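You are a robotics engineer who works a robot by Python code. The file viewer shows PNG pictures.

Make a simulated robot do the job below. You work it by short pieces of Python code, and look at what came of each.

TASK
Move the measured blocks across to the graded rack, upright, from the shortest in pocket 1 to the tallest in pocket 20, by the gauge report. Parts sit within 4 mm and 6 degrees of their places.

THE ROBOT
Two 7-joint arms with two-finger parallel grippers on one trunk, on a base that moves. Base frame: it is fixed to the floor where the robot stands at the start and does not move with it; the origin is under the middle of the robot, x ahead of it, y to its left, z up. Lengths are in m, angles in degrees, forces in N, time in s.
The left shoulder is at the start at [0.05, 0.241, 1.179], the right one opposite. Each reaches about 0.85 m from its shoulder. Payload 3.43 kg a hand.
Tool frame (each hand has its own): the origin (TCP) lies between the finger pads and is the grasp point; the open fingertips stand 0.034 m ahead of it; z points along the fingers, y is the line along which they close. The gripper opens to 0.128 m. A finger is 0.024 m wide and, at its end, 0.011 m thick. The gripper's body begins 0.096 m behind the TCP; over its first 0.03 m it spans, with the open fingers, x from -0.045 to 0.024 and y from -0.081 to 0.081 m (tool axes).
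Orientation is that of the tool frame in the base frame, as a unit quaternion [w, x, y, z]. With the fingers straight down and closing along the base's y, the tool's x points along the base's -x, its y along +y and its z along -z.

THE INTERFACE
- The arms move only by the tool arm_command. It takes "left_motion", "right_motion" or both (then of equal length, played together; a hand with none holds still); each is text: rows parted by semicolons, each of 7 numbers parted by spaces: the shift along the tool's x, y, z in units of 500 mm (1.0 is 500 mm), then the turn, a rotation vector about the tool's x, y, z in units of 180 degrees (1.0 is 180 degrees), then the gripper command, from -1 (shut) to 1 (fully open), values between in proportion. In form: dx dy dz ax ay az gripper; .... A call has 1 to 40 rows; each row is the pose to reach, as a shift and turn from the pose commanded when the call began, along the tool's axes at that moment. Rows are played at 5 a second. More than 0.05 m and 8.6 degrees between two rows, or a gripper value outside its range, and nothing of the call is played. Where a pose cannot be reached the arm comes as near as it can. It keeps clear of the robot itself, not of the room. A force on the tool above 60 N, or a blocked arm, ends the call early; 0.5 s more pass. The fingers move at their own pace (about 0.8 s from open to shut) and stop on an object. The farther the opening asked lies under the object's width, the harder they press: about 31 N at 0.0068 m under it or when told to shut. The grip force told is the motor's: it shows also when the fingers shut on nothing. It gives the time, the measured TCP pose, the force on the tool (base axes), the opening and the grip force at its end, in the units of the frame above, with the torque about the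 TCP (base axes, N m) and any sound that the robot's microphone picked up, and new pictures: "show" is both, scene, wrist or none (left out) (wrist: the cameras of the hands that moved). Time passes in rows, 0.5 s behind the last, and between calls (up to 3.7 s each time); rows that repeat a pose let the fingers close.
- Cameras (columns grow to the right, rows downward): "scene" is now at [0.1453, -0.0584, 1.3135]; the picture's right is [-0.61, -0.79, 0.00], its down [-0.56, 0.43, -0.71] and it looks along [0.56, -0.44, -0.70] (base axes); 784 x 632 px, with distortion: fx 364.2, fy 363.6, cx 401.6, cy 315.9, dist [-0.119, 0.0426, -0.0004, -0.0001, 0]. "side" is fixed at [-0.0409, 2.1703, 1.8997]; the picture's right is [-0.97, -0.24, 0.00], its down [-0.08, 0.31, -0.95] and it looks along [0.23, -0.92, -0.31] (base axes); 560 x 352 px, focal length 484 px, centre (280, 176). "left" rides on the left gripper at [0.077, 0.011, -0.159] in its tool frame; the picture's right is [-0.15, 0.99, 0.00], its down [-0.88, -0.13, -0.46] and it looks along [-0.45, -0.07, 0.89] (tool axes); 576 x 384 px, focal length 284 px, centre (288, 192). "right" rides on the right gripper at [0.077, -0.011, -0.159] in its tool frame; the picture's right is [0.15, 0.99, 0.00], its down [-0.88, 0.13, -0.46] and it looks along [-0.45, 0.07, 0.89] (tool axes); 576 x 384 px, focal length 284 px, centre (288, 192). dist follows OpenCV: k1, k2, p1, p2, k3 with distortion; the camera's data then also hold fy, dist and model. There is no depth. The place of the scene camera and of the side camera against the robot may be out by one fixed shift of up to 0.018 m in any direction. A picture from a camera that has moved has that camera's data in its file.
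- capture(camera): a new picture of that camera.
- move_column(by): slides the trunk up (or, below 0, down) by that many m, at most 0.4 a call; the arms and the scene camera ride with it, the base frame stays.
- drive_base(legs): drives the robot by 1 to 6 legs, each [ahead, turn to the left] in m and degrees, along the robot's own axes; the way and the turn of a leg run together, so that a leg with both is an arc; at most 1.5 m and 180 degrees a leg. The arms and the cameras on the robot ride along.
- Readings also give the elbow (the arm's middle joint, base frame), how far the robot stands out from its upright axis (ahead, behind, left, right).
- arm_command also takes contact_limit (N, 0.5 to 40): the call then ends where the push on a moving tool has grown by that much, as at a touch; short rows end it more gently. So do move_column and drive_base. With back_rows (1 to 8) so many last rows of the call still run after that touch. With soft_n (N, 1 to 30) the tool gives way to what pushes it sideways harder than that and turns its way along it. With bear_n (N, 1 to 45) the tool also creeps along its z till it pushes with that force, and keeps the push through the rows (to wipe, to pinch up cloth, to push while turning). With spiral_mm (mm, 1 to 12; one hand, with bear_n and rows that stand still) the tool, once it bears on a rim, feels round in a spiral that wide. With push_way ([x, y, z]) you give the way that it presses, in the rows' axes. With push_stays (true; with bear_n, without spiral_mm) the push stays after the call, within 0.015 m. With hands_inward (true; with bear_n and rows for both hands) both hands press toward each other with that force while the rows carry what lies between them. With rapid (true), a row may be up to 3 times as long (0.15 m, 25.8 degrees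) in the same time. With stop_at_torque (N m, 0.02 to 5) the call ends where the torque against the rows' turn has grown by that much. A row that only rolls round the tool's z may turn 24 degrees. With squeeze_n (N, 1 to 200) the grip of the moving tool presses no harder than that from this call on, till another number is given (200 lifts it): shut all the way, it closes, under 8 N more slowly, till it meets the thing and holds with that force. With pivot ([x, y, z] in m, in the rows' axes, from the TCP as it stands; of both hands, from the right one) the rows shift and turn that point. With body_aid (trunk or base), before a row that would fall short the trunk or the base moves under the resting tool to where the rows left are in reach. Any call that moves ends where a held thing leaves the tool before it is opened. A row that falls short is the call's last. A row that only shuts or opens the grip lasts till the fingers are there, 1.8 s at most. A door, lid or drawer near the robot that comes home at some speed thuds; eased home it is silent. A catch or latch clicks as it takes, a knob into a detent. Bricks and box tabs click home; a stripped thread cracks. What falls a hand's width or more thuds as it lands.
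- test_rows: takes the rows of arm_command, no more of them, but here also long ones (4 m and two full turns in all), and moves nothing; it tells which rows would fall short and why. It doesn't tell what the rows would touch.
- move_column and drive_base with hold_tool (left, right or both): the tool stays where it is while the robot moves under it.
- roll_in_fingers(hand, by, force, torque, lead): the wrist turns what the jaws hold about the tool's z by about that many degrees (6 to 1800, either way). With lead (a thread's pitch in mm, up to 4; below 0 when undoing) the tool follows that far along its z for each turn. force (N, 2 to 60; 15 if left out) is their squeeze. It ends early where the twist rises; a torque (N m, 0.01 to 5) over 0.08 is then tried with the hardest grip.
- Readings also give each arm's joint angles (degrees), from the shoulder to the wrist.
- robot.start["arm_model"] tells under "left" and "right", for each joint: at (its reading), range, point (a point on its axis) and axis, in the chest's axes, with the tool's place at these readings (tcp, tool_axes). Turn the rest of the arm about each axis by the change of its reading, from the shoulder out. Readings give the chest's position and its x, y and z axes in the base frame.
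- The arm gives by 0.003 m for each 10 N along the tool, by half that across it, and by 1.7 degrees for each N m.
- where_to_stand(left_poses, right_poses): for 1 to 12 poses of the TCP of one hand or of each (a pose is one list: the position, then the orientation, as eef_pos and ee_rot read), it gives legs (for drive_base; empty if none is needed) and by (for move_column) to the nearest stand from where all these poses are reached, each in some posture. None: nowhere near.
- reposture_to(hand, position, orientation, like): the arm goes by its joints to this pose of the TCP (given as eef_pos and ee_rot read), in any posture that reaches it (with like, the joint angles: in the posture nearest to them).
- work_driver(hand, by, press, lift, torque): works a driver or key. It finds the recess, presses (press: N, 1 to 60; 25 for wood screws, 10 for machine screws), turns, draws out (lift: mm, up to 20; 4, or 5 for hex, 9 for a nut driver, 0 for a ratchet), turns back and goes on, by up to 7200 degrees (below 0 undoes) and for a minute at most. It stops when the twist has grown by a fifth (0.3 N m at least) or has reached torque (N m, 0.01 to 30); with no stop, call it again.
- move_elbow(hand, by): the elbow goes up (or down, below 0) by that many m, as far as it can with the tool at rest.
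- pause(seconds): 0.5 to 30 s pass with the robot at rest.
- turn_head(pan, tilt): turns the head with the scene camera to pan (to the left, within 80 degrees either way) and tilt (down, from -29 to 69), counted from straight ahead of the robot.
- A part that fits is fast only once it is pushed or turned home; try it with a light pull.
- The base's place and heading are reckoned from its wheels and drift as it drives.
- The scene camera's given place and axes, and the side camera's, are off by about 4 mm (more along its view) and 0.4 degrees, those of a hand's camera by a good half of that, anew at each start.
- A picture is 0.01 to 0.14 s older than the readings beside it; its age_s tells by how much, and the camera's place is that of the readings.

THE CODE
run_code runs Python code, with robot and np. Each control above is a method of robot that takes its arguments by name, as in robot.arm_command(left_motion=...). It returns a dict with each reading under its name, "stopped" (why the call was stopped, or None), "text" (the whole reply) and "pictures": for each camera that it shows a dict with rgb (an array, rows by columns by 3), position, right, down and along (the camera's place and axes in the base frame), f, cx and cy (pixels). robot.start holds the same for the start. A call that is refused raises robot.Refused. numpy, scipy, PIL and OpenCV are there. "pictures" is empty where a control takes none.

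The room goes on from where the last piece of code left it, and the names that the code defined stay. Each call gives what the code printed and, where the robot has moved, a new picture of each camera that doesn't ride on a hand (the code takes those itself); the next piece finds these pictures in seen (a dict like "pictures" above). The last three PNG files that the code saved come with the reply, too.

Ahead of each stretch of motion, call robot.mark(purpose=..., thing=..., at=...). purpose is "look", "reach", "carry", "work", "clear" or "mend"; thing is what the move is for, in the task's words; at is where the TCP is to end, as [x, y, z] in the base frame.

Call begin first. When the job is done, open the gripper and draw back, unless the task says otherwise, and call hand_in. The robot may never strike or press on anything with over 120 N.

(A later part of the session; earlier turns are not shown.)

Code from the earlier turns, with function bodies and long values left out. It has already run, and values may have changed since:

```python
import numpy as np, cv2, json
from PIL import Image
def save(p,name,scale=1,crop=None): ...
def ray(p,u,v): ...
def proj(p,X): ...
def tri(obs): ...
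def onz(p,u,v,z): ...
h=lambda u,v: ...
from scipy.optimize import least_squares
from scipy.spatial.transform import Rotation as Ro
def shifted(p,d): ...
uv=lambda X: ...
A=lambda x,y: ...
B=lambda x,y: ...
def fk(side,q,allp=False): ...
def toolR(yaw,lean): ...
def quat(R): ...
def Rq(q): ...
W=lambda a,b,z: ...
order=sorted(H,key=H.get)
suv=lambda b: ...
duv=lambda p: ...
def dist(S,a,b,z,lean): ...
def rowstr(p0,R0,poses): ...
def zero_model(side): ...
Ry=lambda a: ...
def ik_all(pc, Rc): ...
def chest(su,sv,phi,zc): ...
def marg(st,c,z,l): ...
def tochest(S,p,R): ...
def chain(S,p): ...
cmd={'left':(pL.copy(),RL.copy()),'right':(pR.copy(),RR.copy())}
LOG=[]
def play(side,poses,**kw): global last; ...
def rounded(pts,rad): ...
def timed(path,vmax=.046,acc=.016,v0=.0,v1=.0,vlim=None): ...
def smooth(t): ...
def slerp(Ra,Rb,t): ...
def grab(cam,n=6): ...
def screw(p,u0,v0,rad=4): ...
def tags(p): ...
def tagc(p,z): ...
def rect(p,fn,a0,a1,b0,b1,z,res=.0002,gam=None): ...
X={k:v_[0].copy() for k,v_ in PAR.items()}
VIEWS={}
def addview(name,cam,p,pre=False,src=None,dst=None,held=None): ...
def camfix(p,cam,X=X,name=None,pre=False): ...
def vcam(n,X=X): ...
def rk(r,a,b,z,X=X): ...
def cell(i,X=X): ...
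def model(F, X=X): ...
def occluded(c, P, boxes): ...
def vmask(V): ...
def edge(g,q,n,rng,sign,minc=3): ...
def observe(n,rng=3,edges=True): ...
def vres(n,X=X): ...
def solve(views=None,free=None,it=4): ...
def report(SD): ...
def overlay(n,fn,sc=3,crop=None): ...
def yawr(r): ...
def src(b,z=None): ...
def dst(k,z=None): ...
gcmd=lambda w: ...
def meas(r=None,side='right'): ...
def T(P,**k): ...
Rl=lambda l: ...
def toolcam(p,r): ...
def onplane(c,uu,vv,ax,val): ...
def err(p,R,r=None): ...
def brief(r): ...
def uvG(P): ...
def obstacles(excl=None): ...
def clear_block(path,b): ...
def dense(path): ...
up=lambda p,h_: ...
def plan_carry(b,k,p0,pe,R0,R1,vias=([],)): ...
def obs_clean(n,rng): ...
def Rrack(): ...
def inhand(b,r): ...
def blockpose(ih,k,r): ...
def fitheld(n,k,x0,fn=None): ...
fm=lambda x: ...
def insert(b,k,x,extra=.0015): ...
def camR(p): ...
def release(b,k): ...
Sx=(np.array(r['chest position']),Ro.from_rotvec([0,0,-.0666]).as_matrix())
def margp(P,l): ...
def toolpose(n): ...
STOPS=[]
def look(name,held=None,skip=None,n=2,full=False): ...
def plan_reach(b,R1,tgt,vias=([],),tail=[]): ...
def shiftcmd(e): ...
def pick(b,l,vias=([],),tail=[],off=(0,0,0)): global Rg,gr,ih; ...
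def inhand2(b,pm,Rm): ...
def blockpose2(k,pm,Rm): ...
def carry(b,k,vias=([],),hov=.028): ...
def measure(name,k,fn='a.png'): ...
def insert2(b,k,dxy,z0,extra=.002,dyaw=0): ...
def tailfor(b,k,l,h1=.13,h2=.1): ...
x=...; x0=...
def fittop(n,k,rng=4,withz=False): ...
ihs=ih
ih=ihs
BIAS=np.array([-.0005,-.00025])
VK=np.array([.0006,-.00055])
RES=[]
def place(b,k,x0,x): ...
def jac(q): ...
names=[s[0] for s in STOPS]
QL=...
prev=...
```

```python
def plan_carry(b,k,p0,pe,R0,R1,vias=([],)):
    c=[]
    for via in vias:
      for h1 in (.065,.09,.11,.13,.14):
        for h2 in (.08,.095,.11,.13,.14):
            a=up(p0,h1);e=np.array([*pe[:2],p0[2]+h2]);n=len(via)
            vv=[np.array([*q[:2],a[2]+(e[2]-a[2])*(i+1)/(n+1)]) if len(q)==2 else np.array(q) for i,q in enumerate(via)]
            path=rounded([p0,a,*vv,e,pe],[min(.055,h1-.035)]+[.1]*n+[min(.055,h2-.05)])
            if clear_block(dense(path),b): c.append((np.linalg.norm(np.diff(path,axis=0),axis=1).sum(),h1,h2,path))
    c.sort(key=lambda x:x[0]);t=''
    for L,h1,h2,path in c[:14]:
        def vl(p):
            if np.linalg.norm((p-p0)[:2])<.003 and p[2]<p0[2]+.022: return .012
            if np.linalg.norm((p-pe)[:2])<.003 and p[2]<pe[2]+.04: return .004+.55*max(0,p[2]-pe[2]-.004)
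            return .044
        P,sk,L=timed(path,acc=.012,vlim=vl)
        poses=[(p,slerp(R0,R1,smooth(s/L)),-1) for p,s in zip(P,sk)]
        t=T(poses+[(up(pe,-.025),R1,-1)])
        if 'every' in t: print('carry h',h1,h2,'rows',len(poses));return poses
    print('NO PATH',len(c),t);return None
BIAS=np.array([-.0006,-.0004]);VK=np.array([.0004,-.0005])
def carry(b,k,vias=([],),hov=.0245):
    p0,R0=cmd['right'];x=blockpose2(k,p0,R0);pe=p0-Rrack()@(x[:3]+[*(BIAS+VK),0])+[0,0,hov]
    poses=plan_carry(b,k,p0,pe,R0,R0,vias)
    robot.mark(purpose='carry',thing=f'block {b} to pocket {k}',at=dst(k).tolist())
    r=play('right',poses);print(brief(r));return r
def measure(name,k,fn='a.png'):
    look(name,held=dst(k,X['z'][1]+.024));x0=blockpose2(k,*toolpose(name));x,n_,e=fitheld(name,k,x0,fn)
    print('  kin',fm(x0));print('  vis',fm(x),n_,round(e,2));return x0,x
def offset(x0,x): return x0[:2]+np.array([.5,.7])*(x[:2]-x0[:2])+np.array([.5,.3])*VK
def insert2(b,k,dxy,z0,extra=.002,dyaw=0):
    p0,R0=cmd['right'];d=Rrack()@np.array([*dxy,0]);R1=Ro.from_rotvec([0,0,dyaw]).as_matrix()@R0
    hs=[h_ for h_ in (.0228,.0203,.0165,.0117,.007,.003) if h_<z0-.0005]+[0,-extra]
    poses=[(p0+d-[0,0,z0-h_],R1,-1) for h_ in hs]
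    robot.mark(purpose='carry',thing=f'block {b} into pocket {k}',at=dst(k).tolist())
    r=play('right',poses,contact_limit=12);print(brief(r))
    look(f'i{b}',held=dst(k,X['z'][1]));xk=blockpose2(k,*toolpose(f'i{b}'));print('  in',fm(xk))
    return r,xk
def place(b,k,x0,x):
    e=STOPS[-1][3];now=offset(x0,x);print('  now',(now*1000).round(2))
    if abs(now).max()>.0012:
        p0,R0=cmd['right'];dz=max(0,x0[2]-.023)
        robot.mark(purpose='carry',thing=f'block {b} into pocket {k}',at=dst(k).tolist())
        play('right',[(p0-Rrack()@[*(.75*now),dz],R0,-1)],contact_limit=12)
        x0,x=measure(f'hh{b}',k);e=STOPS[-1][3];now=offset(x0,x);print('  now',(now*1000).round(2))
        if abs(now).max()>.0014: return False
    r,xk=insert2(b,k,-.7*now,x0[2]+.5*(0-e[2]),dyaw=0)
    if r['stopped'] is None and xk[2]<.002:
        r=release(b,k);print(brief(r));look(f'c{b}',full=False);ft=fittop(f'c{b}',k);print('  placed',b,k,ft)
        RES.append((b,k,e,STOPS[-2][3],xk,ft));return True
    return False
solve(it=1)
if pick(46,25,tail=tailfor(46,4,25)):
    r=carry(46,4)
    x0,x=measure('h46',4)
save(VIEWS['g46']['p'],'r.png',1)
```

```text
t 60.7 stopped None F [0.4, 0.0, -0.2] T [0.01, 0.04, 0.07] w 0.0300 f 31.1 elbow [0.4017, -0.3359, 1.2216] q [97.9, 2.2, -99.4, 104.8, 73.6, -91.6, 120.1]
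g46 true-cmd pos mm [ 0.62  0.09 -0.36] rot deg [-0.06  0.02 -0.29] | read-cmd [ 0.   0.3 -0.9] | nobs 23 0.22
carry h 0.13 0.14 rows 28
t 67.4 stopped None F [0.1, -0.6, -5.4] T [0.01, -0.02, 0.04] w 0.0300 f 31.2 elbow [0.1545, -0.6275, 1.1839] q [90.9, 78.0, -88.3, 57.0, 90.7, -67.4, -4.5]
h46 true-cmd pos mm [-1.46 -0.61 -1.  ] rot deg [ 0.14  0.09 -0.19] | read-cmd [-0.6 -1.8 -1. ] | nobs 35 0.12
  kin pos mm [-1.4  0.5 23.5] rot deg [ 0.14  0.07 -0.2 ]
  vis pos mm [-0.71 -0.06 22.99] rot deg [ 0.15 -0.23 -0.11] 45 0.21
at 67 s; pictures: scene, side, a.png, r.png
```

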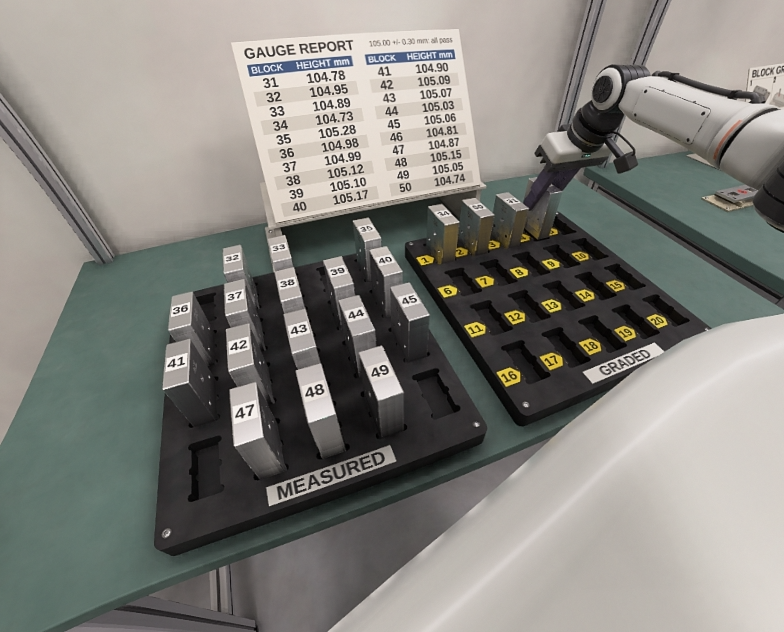

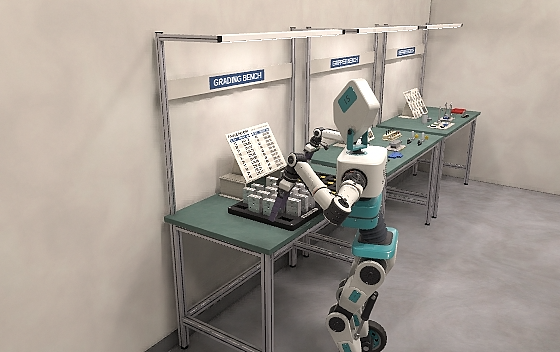

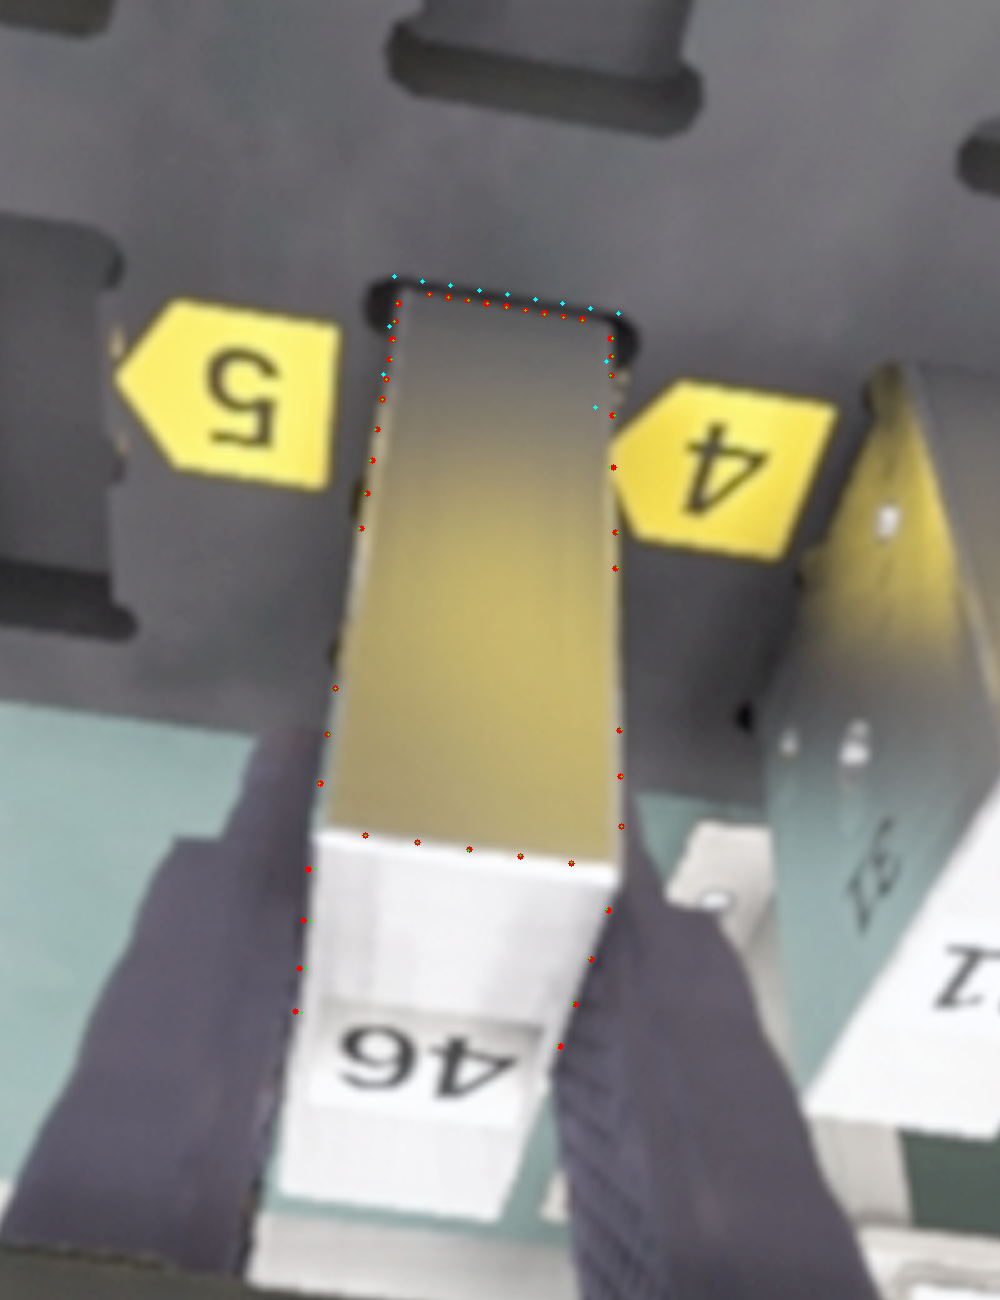

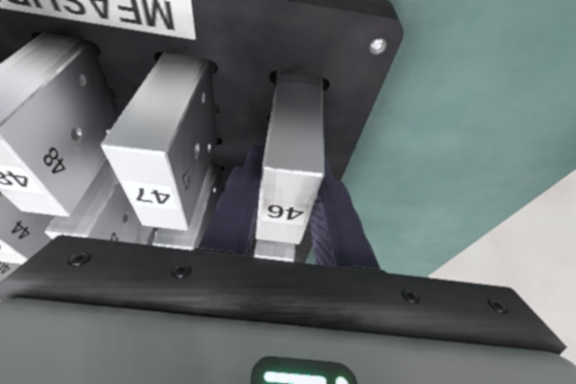

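```python
print(place(46,4,x0,x));save(VIEWS['c46']['p'],'r.png',1)
def fitE(stops):
    A=[];y=[];pc0=cmd['right'][0];Rr=Rrack()
    for n,pc,Rc,e in stops:
        d=Rr.T@(pc-pc0);S=np.array([[0,d[2],-d[1]],[-d[2],0,d[0]],[d[1],-d[0],0]])
        w=np.r_[1/.0007,1/.0008,(0.01 if n[0]=='i' else 1)/.001,[1/.002]*3]
        A.append(np.block([[np.eye(3),S],[np.zeros((3,3)),np.eye(3)]])*w[:,None]);y.append(e*w)
    A=np.vstack(A);y=np.concatenate(y);s=np.linalg.lstsq(A,y,rcond=None)[0];return s,(y-A@s).reshape(-1,6)
s,rs=fitE(STOPS[1:]);print(fm(s));print([x_[0] for x_ in STOPS[1:]]);print((rs[:,:2]*[.7,.8]).T.round(1))
```

```text
now [-0.85 -0.04]
t 69.2 stopped None F [0.7, -0.2, -3.0] T [-0.04, 0.02, 0.05] w 0.0300 f 31.2 elbow [0.1588, -0.6266, 1.1762] q [87.3, 77.9, -88.8, 57.0, 92.3, -63.5, -4.6]
i46 true-cmd pos mm [-1.53  0.11  1.54] rot deg [ 0.1  -0.04 -0.16] | read-cmd [-1.2 -1.6  1.4] | nobs 40 0.13
  in pos mm [-0.68  1.19  0.04] rot deg [ 0.1  -0.06 -0.17]
t 71.3 stopped None F [0.3, 1.2, 0.4] T [-0.01, 0.02, -0.02] w 0.0541 f 0.1 elbow [0.1619, -0.6254, 1.1927] q [96.6, 77.1, -86.6, 55.8, 87.9, -74.1, -4.8]
c46 true-cmd pos mm [-2.56 -0.24 -0.06] rot deg [ 0.14  0.01 -0.16] | read-cmd [-2.4 -0.3 -0.4] | nobs 25 0.06
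  placed 46 4 (array([-1.13,  0.72,  0.03, -0.  ]), 22)
True
pos mm [-1.05 -0.69 -0.75] rot deg [ 0.09  0.05 -0.15]
['g50', 'h50', 'h50b', 'h50c', 'i50', 'c50', 'g31', 'h31', 'i31', 'c31', 'g46', 'h46', 'i46', 'c46']
[[ 0.8  1.3  0.9  0.6 -0.   0.2 -1.6  0.2 -0.4  0.2 -0.  -0.4 -0.4 -1.5]
 [-0.  -1.2 -1.2 -0.1 -0.  -0.6  0.1  1.3 -0.9  1.7 -0.1  0.   0.7  0.5]]
at 71 s; pictures: scene, side, r.png
```

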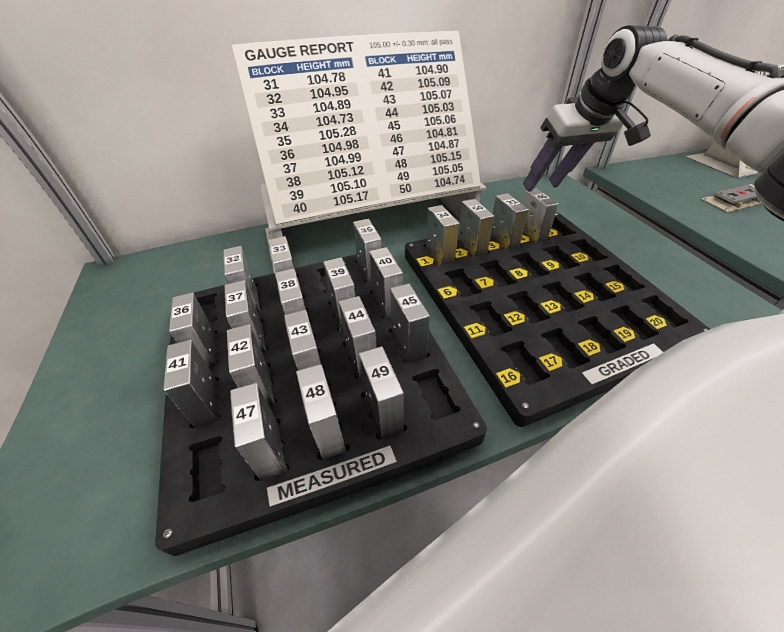

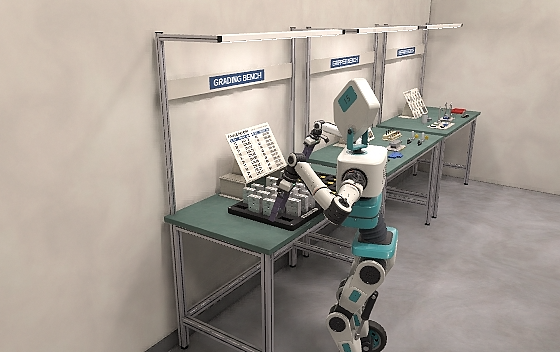

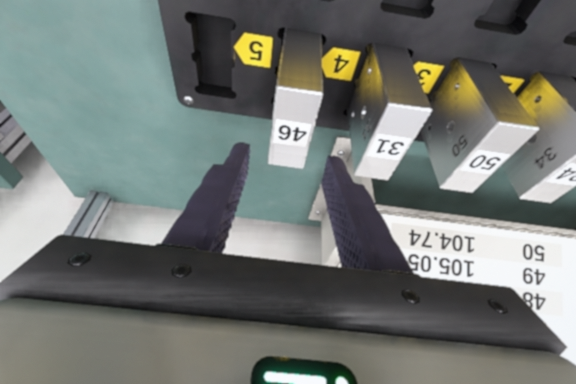

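```python
def retrim(n=8):
    s,_=fitE(STOPS[-n:]);pc0=cmd['right'][0];Rr=Rrack()
    for i,(nm,pc,Rc,e) in enumerate(STOPS):
        STOPS[i]=(nm,pc,Rc,e-np.r_[s[:3]+np.cross(s[3:],Rr.T@(pc-pc0)),s[3:]])
    shiftcmd(s);print('trim',fm(s))
BIAS=np.zeros(2);VK=np.array([.0003,-.0005])
def cycle(k,l,rv=([],),cv=([],),h1=.13,h2=.1,tail=None):
    b=order[k-1];print('=== block',b,'pocket',k);retrim()
    if not pick(b,l,vias=rv,tail=tailfor(b,k,l,h1,h2) if tail is None else tail): return False
    r=carry(b,k,cv)
    if r['stopped']: return False
    x0,x=measure(f'h{b}',k)
    if abs(x[:2]-x0[:2]-VK).max()>.0015 or abs(np.degrees(x[3:])).max()>1.2: print('CHECK');return False
    ok=place(b,k,x0,x)
    if ok:
        im=np.hstack([VIEWS[f'g{b}']['p']['rgb'],VIEWS[f'c{b}']['p']['rgb']]);Image.fromarray(im).save(f'p{k}.png')
    return ok
solve(it=1)
print(cycle(5,33))
```

```text
=== block 47 pocket 5
trim pos mm [-1.56 -0.29 -0.61] rot deg [ 0.09  0.03 -0.16]
t 77.6 stopped None F [-2.7, 0.9, 1.6] T [0.0, -0.08, 0.02] w 0.0298 f 30.8 elbow [0.3914, -0.3823, 1.2368] q [101.7, 10.9, -104.2, 123.4, 67.6, -94.7, 129.9]
g47 true-cmd pos mm [0.12 0.65 2.29] rot deg [0.   0.06 0.  ] | read-cmd [-0.5 -0.6  2.8] | nobs 57 0.3
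carry h 0.13 0.14 rows 28
t 84.3 stopped None F [-0.4, -0.3, -6.6] T [-0.02, 0.03, 0.02] w 0.0298 f 30.8 elbow [0.1497, -0.6264, 1.1829] q [94.9, 79.7, -96.7, 45.1, 103.1, -58.2, -21.2]
h47 true-cmd pos mm [ 2.17 -0.01  0.54] rot deg [-0.04  0.17 -0.03] | read-cmd [1.7 0.3 0.2] | nobs 12 0.14
  kin pos mm [ 1.61  0.43 25.04] rot deg [-0.04  0.11 -0.04]
  vis pos mm [ 2.78 -0.07 24.7 ] rot deg [-0.03 -0.3   0.11] 44 0.27
  now [ 2.34 -0.07]
hh47 true-cmd pos mm [ 1.06 -0.1   0.69] rot deg [-0.14  0.18 -0.03] | read-cmd [ 0.8 -0.1  0.4] | nobs 15 0.09
  kin pos mm [-1.27  0.23 23.15] rot deg [-0.14  0.12 -0.04]
  vis pos mm [-0.23 -0.34 22.87] rot deg [-0.15 -0.27  0.11] 44 0.27
  now [-0.6  -0.32]
t 86.6 stopped None F [-0.8, -1.5, -1.8] T [0.01, 0.08, 0.0] w 0.0298 f 31.2 elbow [0.1442, -0.6287, 1.1805] q [90.4, 80.4, -97.1, 46.3, 106.2, -54.0, -21.7]
i47 true-cmd pos mm [0.09 0.28 2.51] rot deg [-0.1   0.03 -0.02] | read-cmd [0.7 0.2 2.7] | nobs 20 0.2
  in pos mm [-1.59  0.91  0.17] rot deg [-0.1  -0.04 -0.03]
t 89.6 stopped None F [0.6, 0.0, 0.1] T [0.01, -0.02, -0.02] w 0.0539 f 0.0 elbow [0.1492, -0.6313, 1.1887] q [99.2, 79.8, -91.7, 45.2, 96.6, -65.1, -19.9]
c47 true-cmd pos mm [-0.22 -0.33 -0.52] rot deg [ 0.05  0.   -0.04] | read-cmd [ 0.1 -0.5 -1. ] | nobs 5 0.1
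  placed 47 5 (array([-1.7 ,  0.95,  0.08, -0.  ]), 22)
True
at 90 s; pictures: scene, side, a.png, p5.png
```

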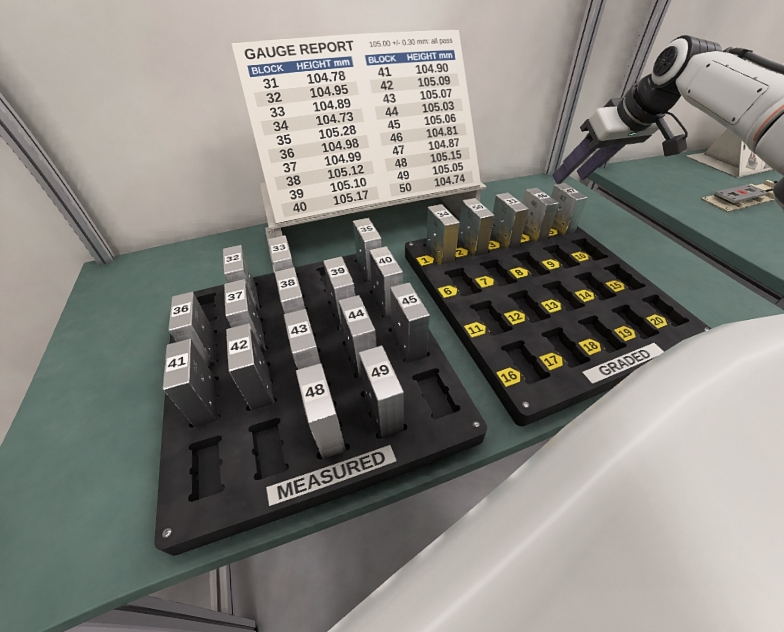

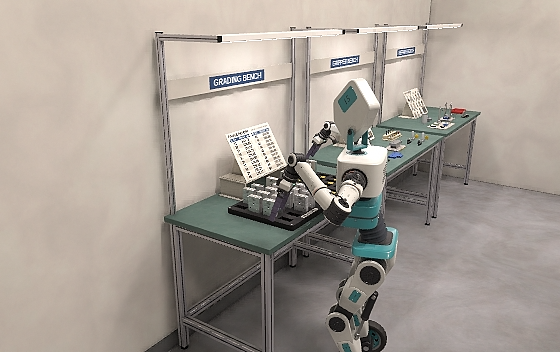

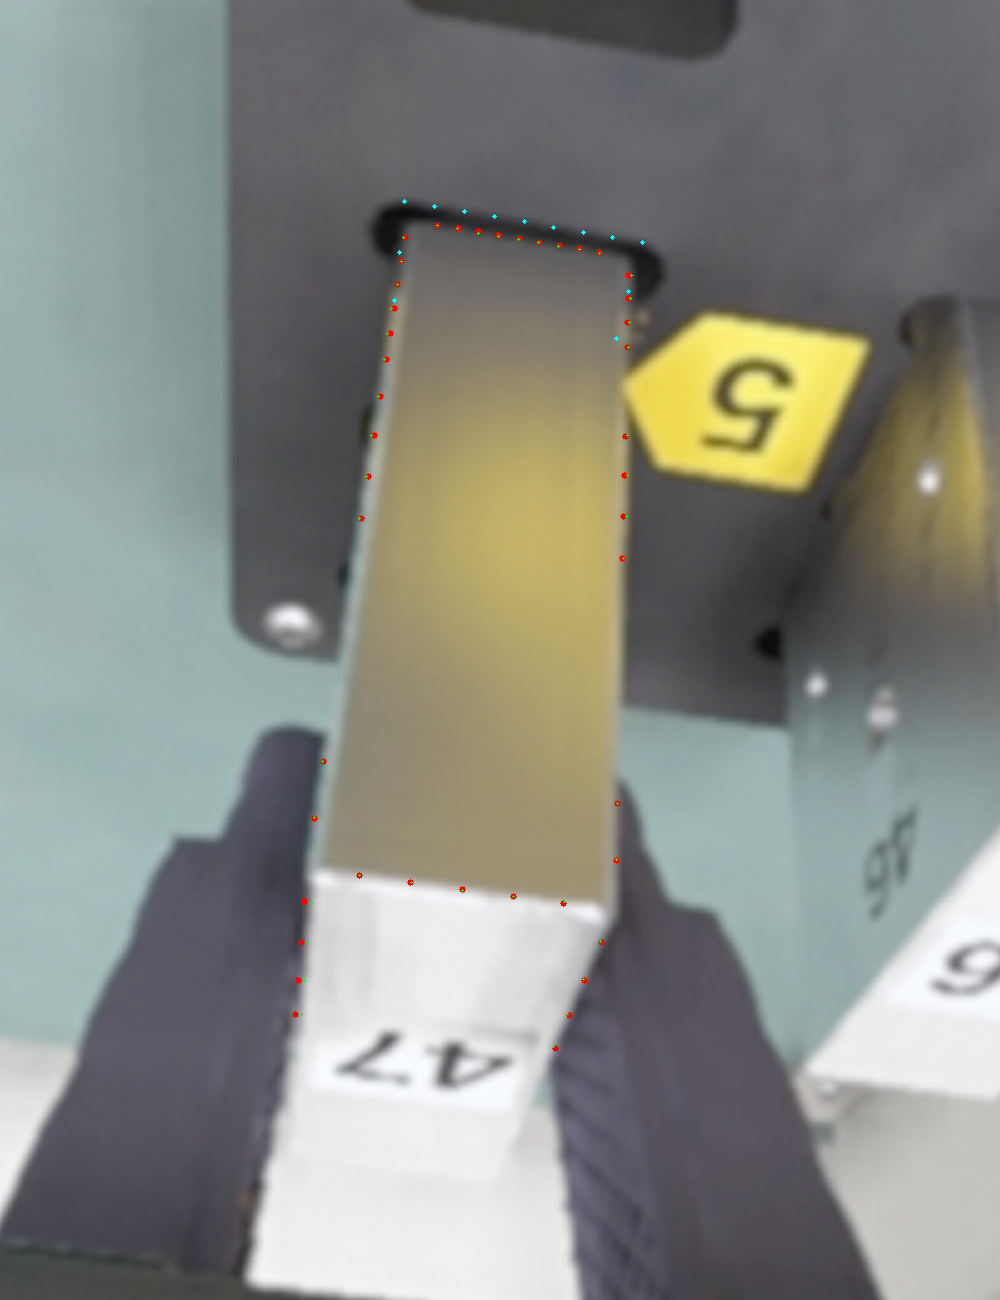

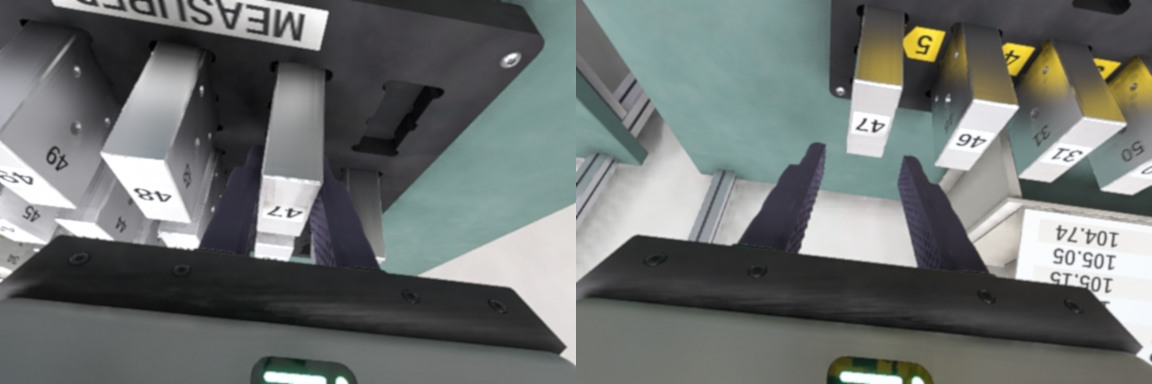

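```python
VK=np.array([.0002,-.0005])
def offset(x0,x): return x0[:2]+np.array([.2,.7])*(x[:2]-x0[:2]-[.0007,0])+np.array([1,.3])*VK
def place(b,k,x0,x):
    e=STOPS[-1][3];now=offset(x0,x);pred=now-.45*e[:2];print('  now',(now*1000).round(2),'pred',(pred*1000).round(2))
    if abs(e[:2]).max()>.0019 or abs(pred).max()>.0015:
        p0,R0=cmd['right'];dz=max(0,x0[2]-.023)
        robot.mark(purpose='carry',thing=f'block {b} into pocket {k}',at=dst(k).tolist())
        play('right',[(p0-Rrack()@[*pred,dz],R0,-1)],contact_limit=12)
        x0,x=measure(f'hh{b}',k);e=STOPS[-1][3];now=offset(x0,x);pred=now-.45*e[:2];print('  now',(now*1000).round(2),'pred',(pred*1000).round(2))
        if abs(now).max()>.0016: return False
    r,xk=insert2(b,k,-pred,x0[2]+.5*(0-e[2]),dyaw=0)
    if r['stopped'] is None and xk[2]<.002:
        r=release(b,k);print(brief(r));look(f'c{b}',full=False);ft=fittop(f'c{b}',k);print('  placed',b,k,ft)
        RES.append((b,k,e,STOPS[-2][3],xk,ft));return True
    return False
print(cycle(6,22,h2=.13))
```

```text
=== block 33 pocket 6
trim pos mm [0.33 0.04 0.45] rot deg [ 0.01  0.06 -0.01]
t 94.9 stopped None F [0.0, 0.1, 0.4] T [-0.04, -0.11, -0.05] w 0.0294 f 31.7 elbow [0.3721, -0.4652, 1.1966] q [93.7, 26.7, -98.3, 70.5, 75.4, -74.2, 63.8]
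g33 true-cmd pos mm [-0.06 -0.16 -0.87] rot deg [ 0.07 -0.26 -0.12] | read-cmd [-0.3 -0.1 -0.5] | nobs 52 0.13
carry h 0.13 0.13 rows 18
t 99.4 stopped None F [0.5, -0.3, -6.3] T [0.0, 0.01, 0.01] w 0.0294 f 30.8 elbow [0.1404, -0.6293, 1.1876] q [97.7, 81.7, -95.7, 108.9, 76.1, -75.8, 45.7]
h33 true-cmd pos mm [ 0.92 -0.18 -0.61] rot deg [ 0.05 -0.   -0.1 ] | read-cmd [-0.  -0.4  0.4] | nobs 75 0.16
  kin pos mm [ 0.73  0.39 23.89] rot deg [ 0.05  0.26 -0.11]
  vis pos mm [ 1.41 -0.27 23.17] rot deg [ 0.04  0.11 -0.02] 46 0.24
  now [ 0.92 -0.22] pred [ 0.51 -0.14]
t 101.3 stopped None F [0.4, -1.0, -1.7] T [-0.02, 0.07, 0.01] w 0.0294 f 31.5 elbow [0.1376, -0.6291, 1.1853] q [94.7, 81.9, -97.0, 109.3, 73.7, -71.9, 47.2]
i33 true-cmd pos mm [0.74 0.14 1.63] rot deg [ 0.07 -0.23 -0.12] | read-cmd [ 0.6 -0.5  0.8] | nobs 61 0.15
  in pos mm [ 0.37  0.89 -0.07] rot deg [ 0.07  0.03 -0.12]
t 103.6 stopped None F [-0.7, 0.4, 0.0] T [0.02, -0.03, -0.02] w 0.0538 f 0.1 elbow [0.1443, -0.6277, 1.1954] q [100.1, 81.2, -90.0, 108.4, 79.2, -82.9, 44.1]
c33 true-cmd pos mm [-0.27 -0.32 -0.62] rot deg [ 0.03 -0.27 -0.15] | read-cmd [-0.6  0.   0.2] | nobs 88 0.15
  placed 33 6 (array([ 0.13,  0.11, -0.09, -0.  ]), 22)
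True
at 104 s; pictures: scene, side, a.png, p6.png
```

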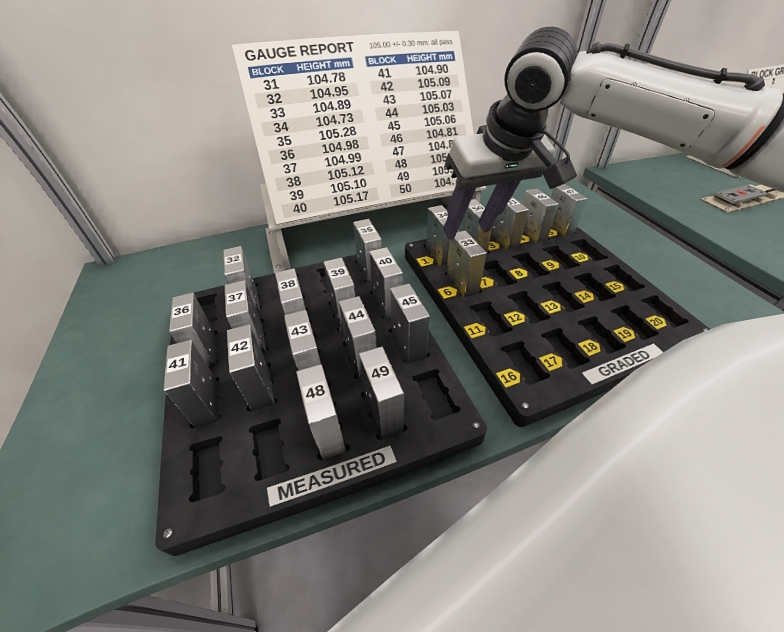

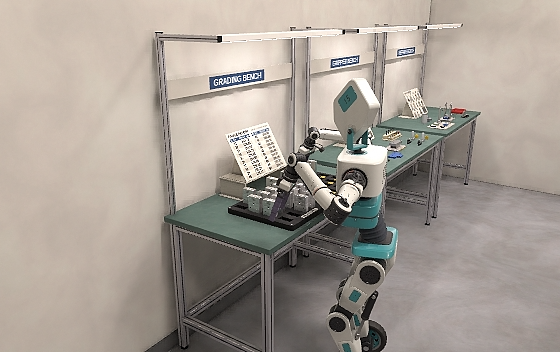

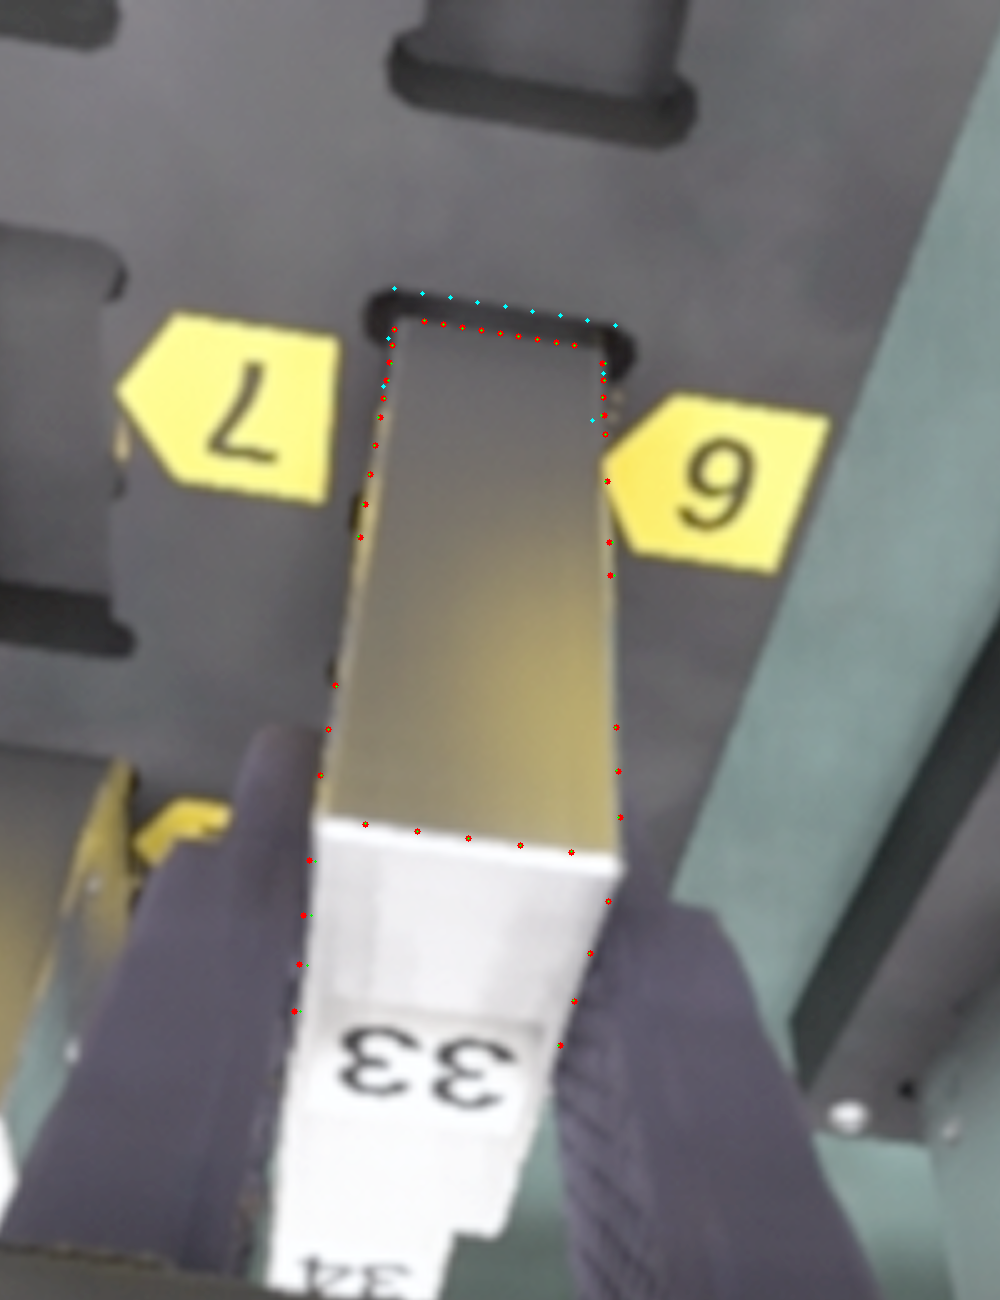

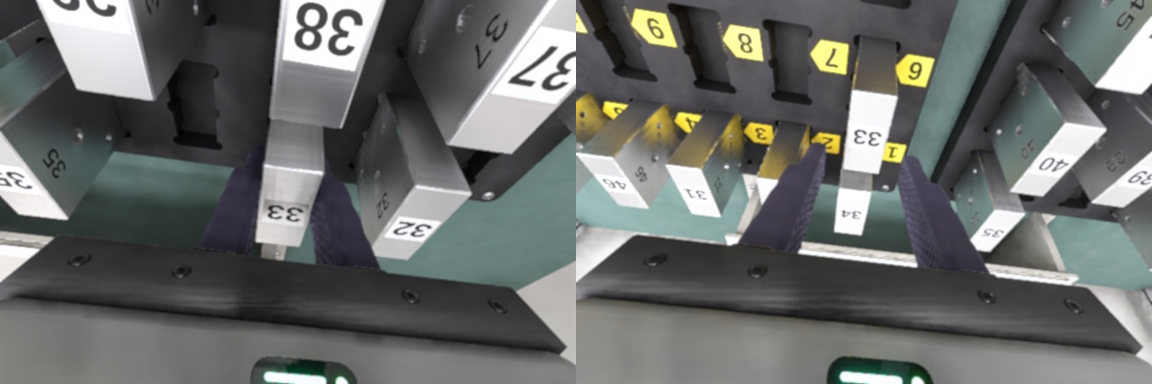

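```python
LEAN={7:20,8:25,9:22,10:22,11:15,12:10,13:15,14:22,15:22,16:8,17:12,18:15,19:25,20:25}
def tail2(k):
    b=order[k-1];t=tailfor(b,k,LEAN[k],.13,.13)
    if k<20: t+=[(src(order[k],1.05),Rl(LEAN[k+1]),0),(src(order[k]),Rl(LEAN[k+1]),0)]
    return t
for k in (7,8):
    ok=cycle(k,LEAN[k],tail=tail2(k));print(ok)
    if not ok: break
```

```text
=== block 41 pocket 7
trim pos mm [ 0.43 -0.06 -0.57] rot deg [-0.01 -0.08 -0.04]
t 108.3 stopped None F [1.0, 1.5, 0.5] T [0.02, 0.0, 0.04] w 0.0300 f 30.9 elbow [0.3993, -0.3678, 1.2181] q [97.3, 8.1, -99.3, 88.8, 77.3, -84.4, 98.7]
g41 true-cmd pos mm [ 0.93 -1.23  1.56] rot deg [ 0.19 -0.12  0.07] | read-cmd [ 1.2 -0.5  0.2] | nobs 29 0.09
carry h 0.14 0.14 rows 24
t 113.5 stopped None F [-1.4, -0.8, -5.7] T [0.03, -0.02, -0.02] w 0.0301 f 30.9 elbow [0.1022, -0.6328, 1.184] q [98.1, 88.4, -94.3, 101.7, 80.8, -76.3, 30.9]
h41 true-cmd pos mm [-0.52 -0.99  0.05] rot deg [ 0.03 -0.06  0.01] | read-cmd [-0.5 -2.5  0.1] | nobs 69 0.14
  kin pos mm [-0.62 -0.44 24.54] rot deg [0.03 0.05 0.  ]
  vis pos mm [-0.51 -1.15 24.21] rot deg [-0.11 -0.14  0.07] 47 0.15
  now [-0.54 -1.08] pred [-0.31 -0.64]
t 115.5 stopped None F [-1.2, -0.4, -5.6] T [0.0, -0.03, -0.06] w 0.0301 f 31.1 elbow [0.1022, -0.6316, 1.18] q [95.2, 88.3, -95.9, 101.8, 79.5, -72.1, 31.8]
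i41 true-cmd pos mm [-0.37 -0.67  1.79] rot deg [-0.06 -0.06  0.08] | read-cmd [-1.2 -1.2  1.4] | nobs 59 0.12
  in pos mm [-0.17  0.38 -0.23] rot deg [-0.06  0.06  0.07]
t 117.6 stopped None F [0.5, -0.4, -0.3] T [0.02, -0.01, 0.01] w 0.0539 f 0.0 elbow [0.1119, -0.6323, 1.1882] q [100.2, 87.1, -88.1, 100.5, 82.7, -84.3, 29.7]
c41 true-cmd pos mm [-1.22 -0.36  1.38] rot deg [-0.03 -0.05  0.08] | read-cmd [-2.5 -0.4  2.5] | nobs 77 0.1
  placed 41 7 (array([-0.52,  0.21,  0.16, -0.  ]), 22)
True
=== block 32 pocket 8
trim pos mm [-0.39 -0.47  0.27] rot deg [ 0.05 -0.09 -0.02]
t 122.3 stopped None F [1.2, -0.5, 2.3] T [0.02, -0.05, 0.02] w 0.0299 f 30.6 elbow [0.3954, -0.3973, 1.1911] q [92.8, 13.7, -97.7, 59.4, 73.4, -74.4, 66.1]
g32 true-cmd pos mm [0.72 0.27 1.6 ] rot deg [-0.01  0.34 -0.09] | read-cmd [1.6 0.3 2.3] | nobs 48 0.08
carry h 0.13 0.14 rows 24
t 127.6 stopped None F [-0.7, 0.0, -6.6] T [0.01, 0.0, 0.0] w 0.0299 f 30.9 elbow [0.0571, -0.63, 1.1739] q [97.8, 96.2, -93.7, 97.3, 81.8, -70.8, 19.0]
h32 true-cmd pos mm [-0.49  0.41  0.68] rot deg [ 0.02  0.3  -0.15] | read-cmd [-0.8 -0.4  1. ] | nobs 49 0.09
  kin pos mm [-1.14  0.93 25.18] rot deg [ 0.02 -0.04 -0.16]
  vis pos mm [-0.44  0.57 24.67] rot deg [ 0.08 -0.31 -0.08] 47 0.15
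  now [-0.94  0.53] pred [-0.72  0.34]
t 129.4 stopped None F [0.4, 0.1, -3.7] T [-0.05, 0.06, 0.05] w 0.0299 f 31.4 elbow [0.0571, -0.63, 1.1739] q [95.2, 96.3, -95.9, 97.3, 81.2, -66.0, 19.7]
i32 true-cmd pos mm [-0.46  0.59  2.27] rot deg [-0.02  0.33 -0.18] | read-cmd [-1.8  0.4  2.7] | nobs 53 0.13
  in pos mm [-0.44  0.71 -0.07] rot deg [-0.02 -0.01 -0.19]
t 132.1 stopped None F [-0.9, -0.1, 0.5] T [0.03, 0.02, 0.03] w 0.0538 f 0.1 elbow [0.0642, -0.6318, 1.1747] q [99.0, 95.2, -86.7, 96.1, 83.0, -78.7, 17.7]
c32 true-cmd pos mm [-1.78 -0.45  1.11] rot deg [-0.02  0.27 -0.1 ] | read-cmd [-1.5 -0.8  0.9] | nobs 48 0.08
  placed 32 8 (array([-0.58,  0.14, -0.14,  0.  ]), 22)
True
at 132 s; pictures: scene, side, p7.png, a.png, p8.png
```

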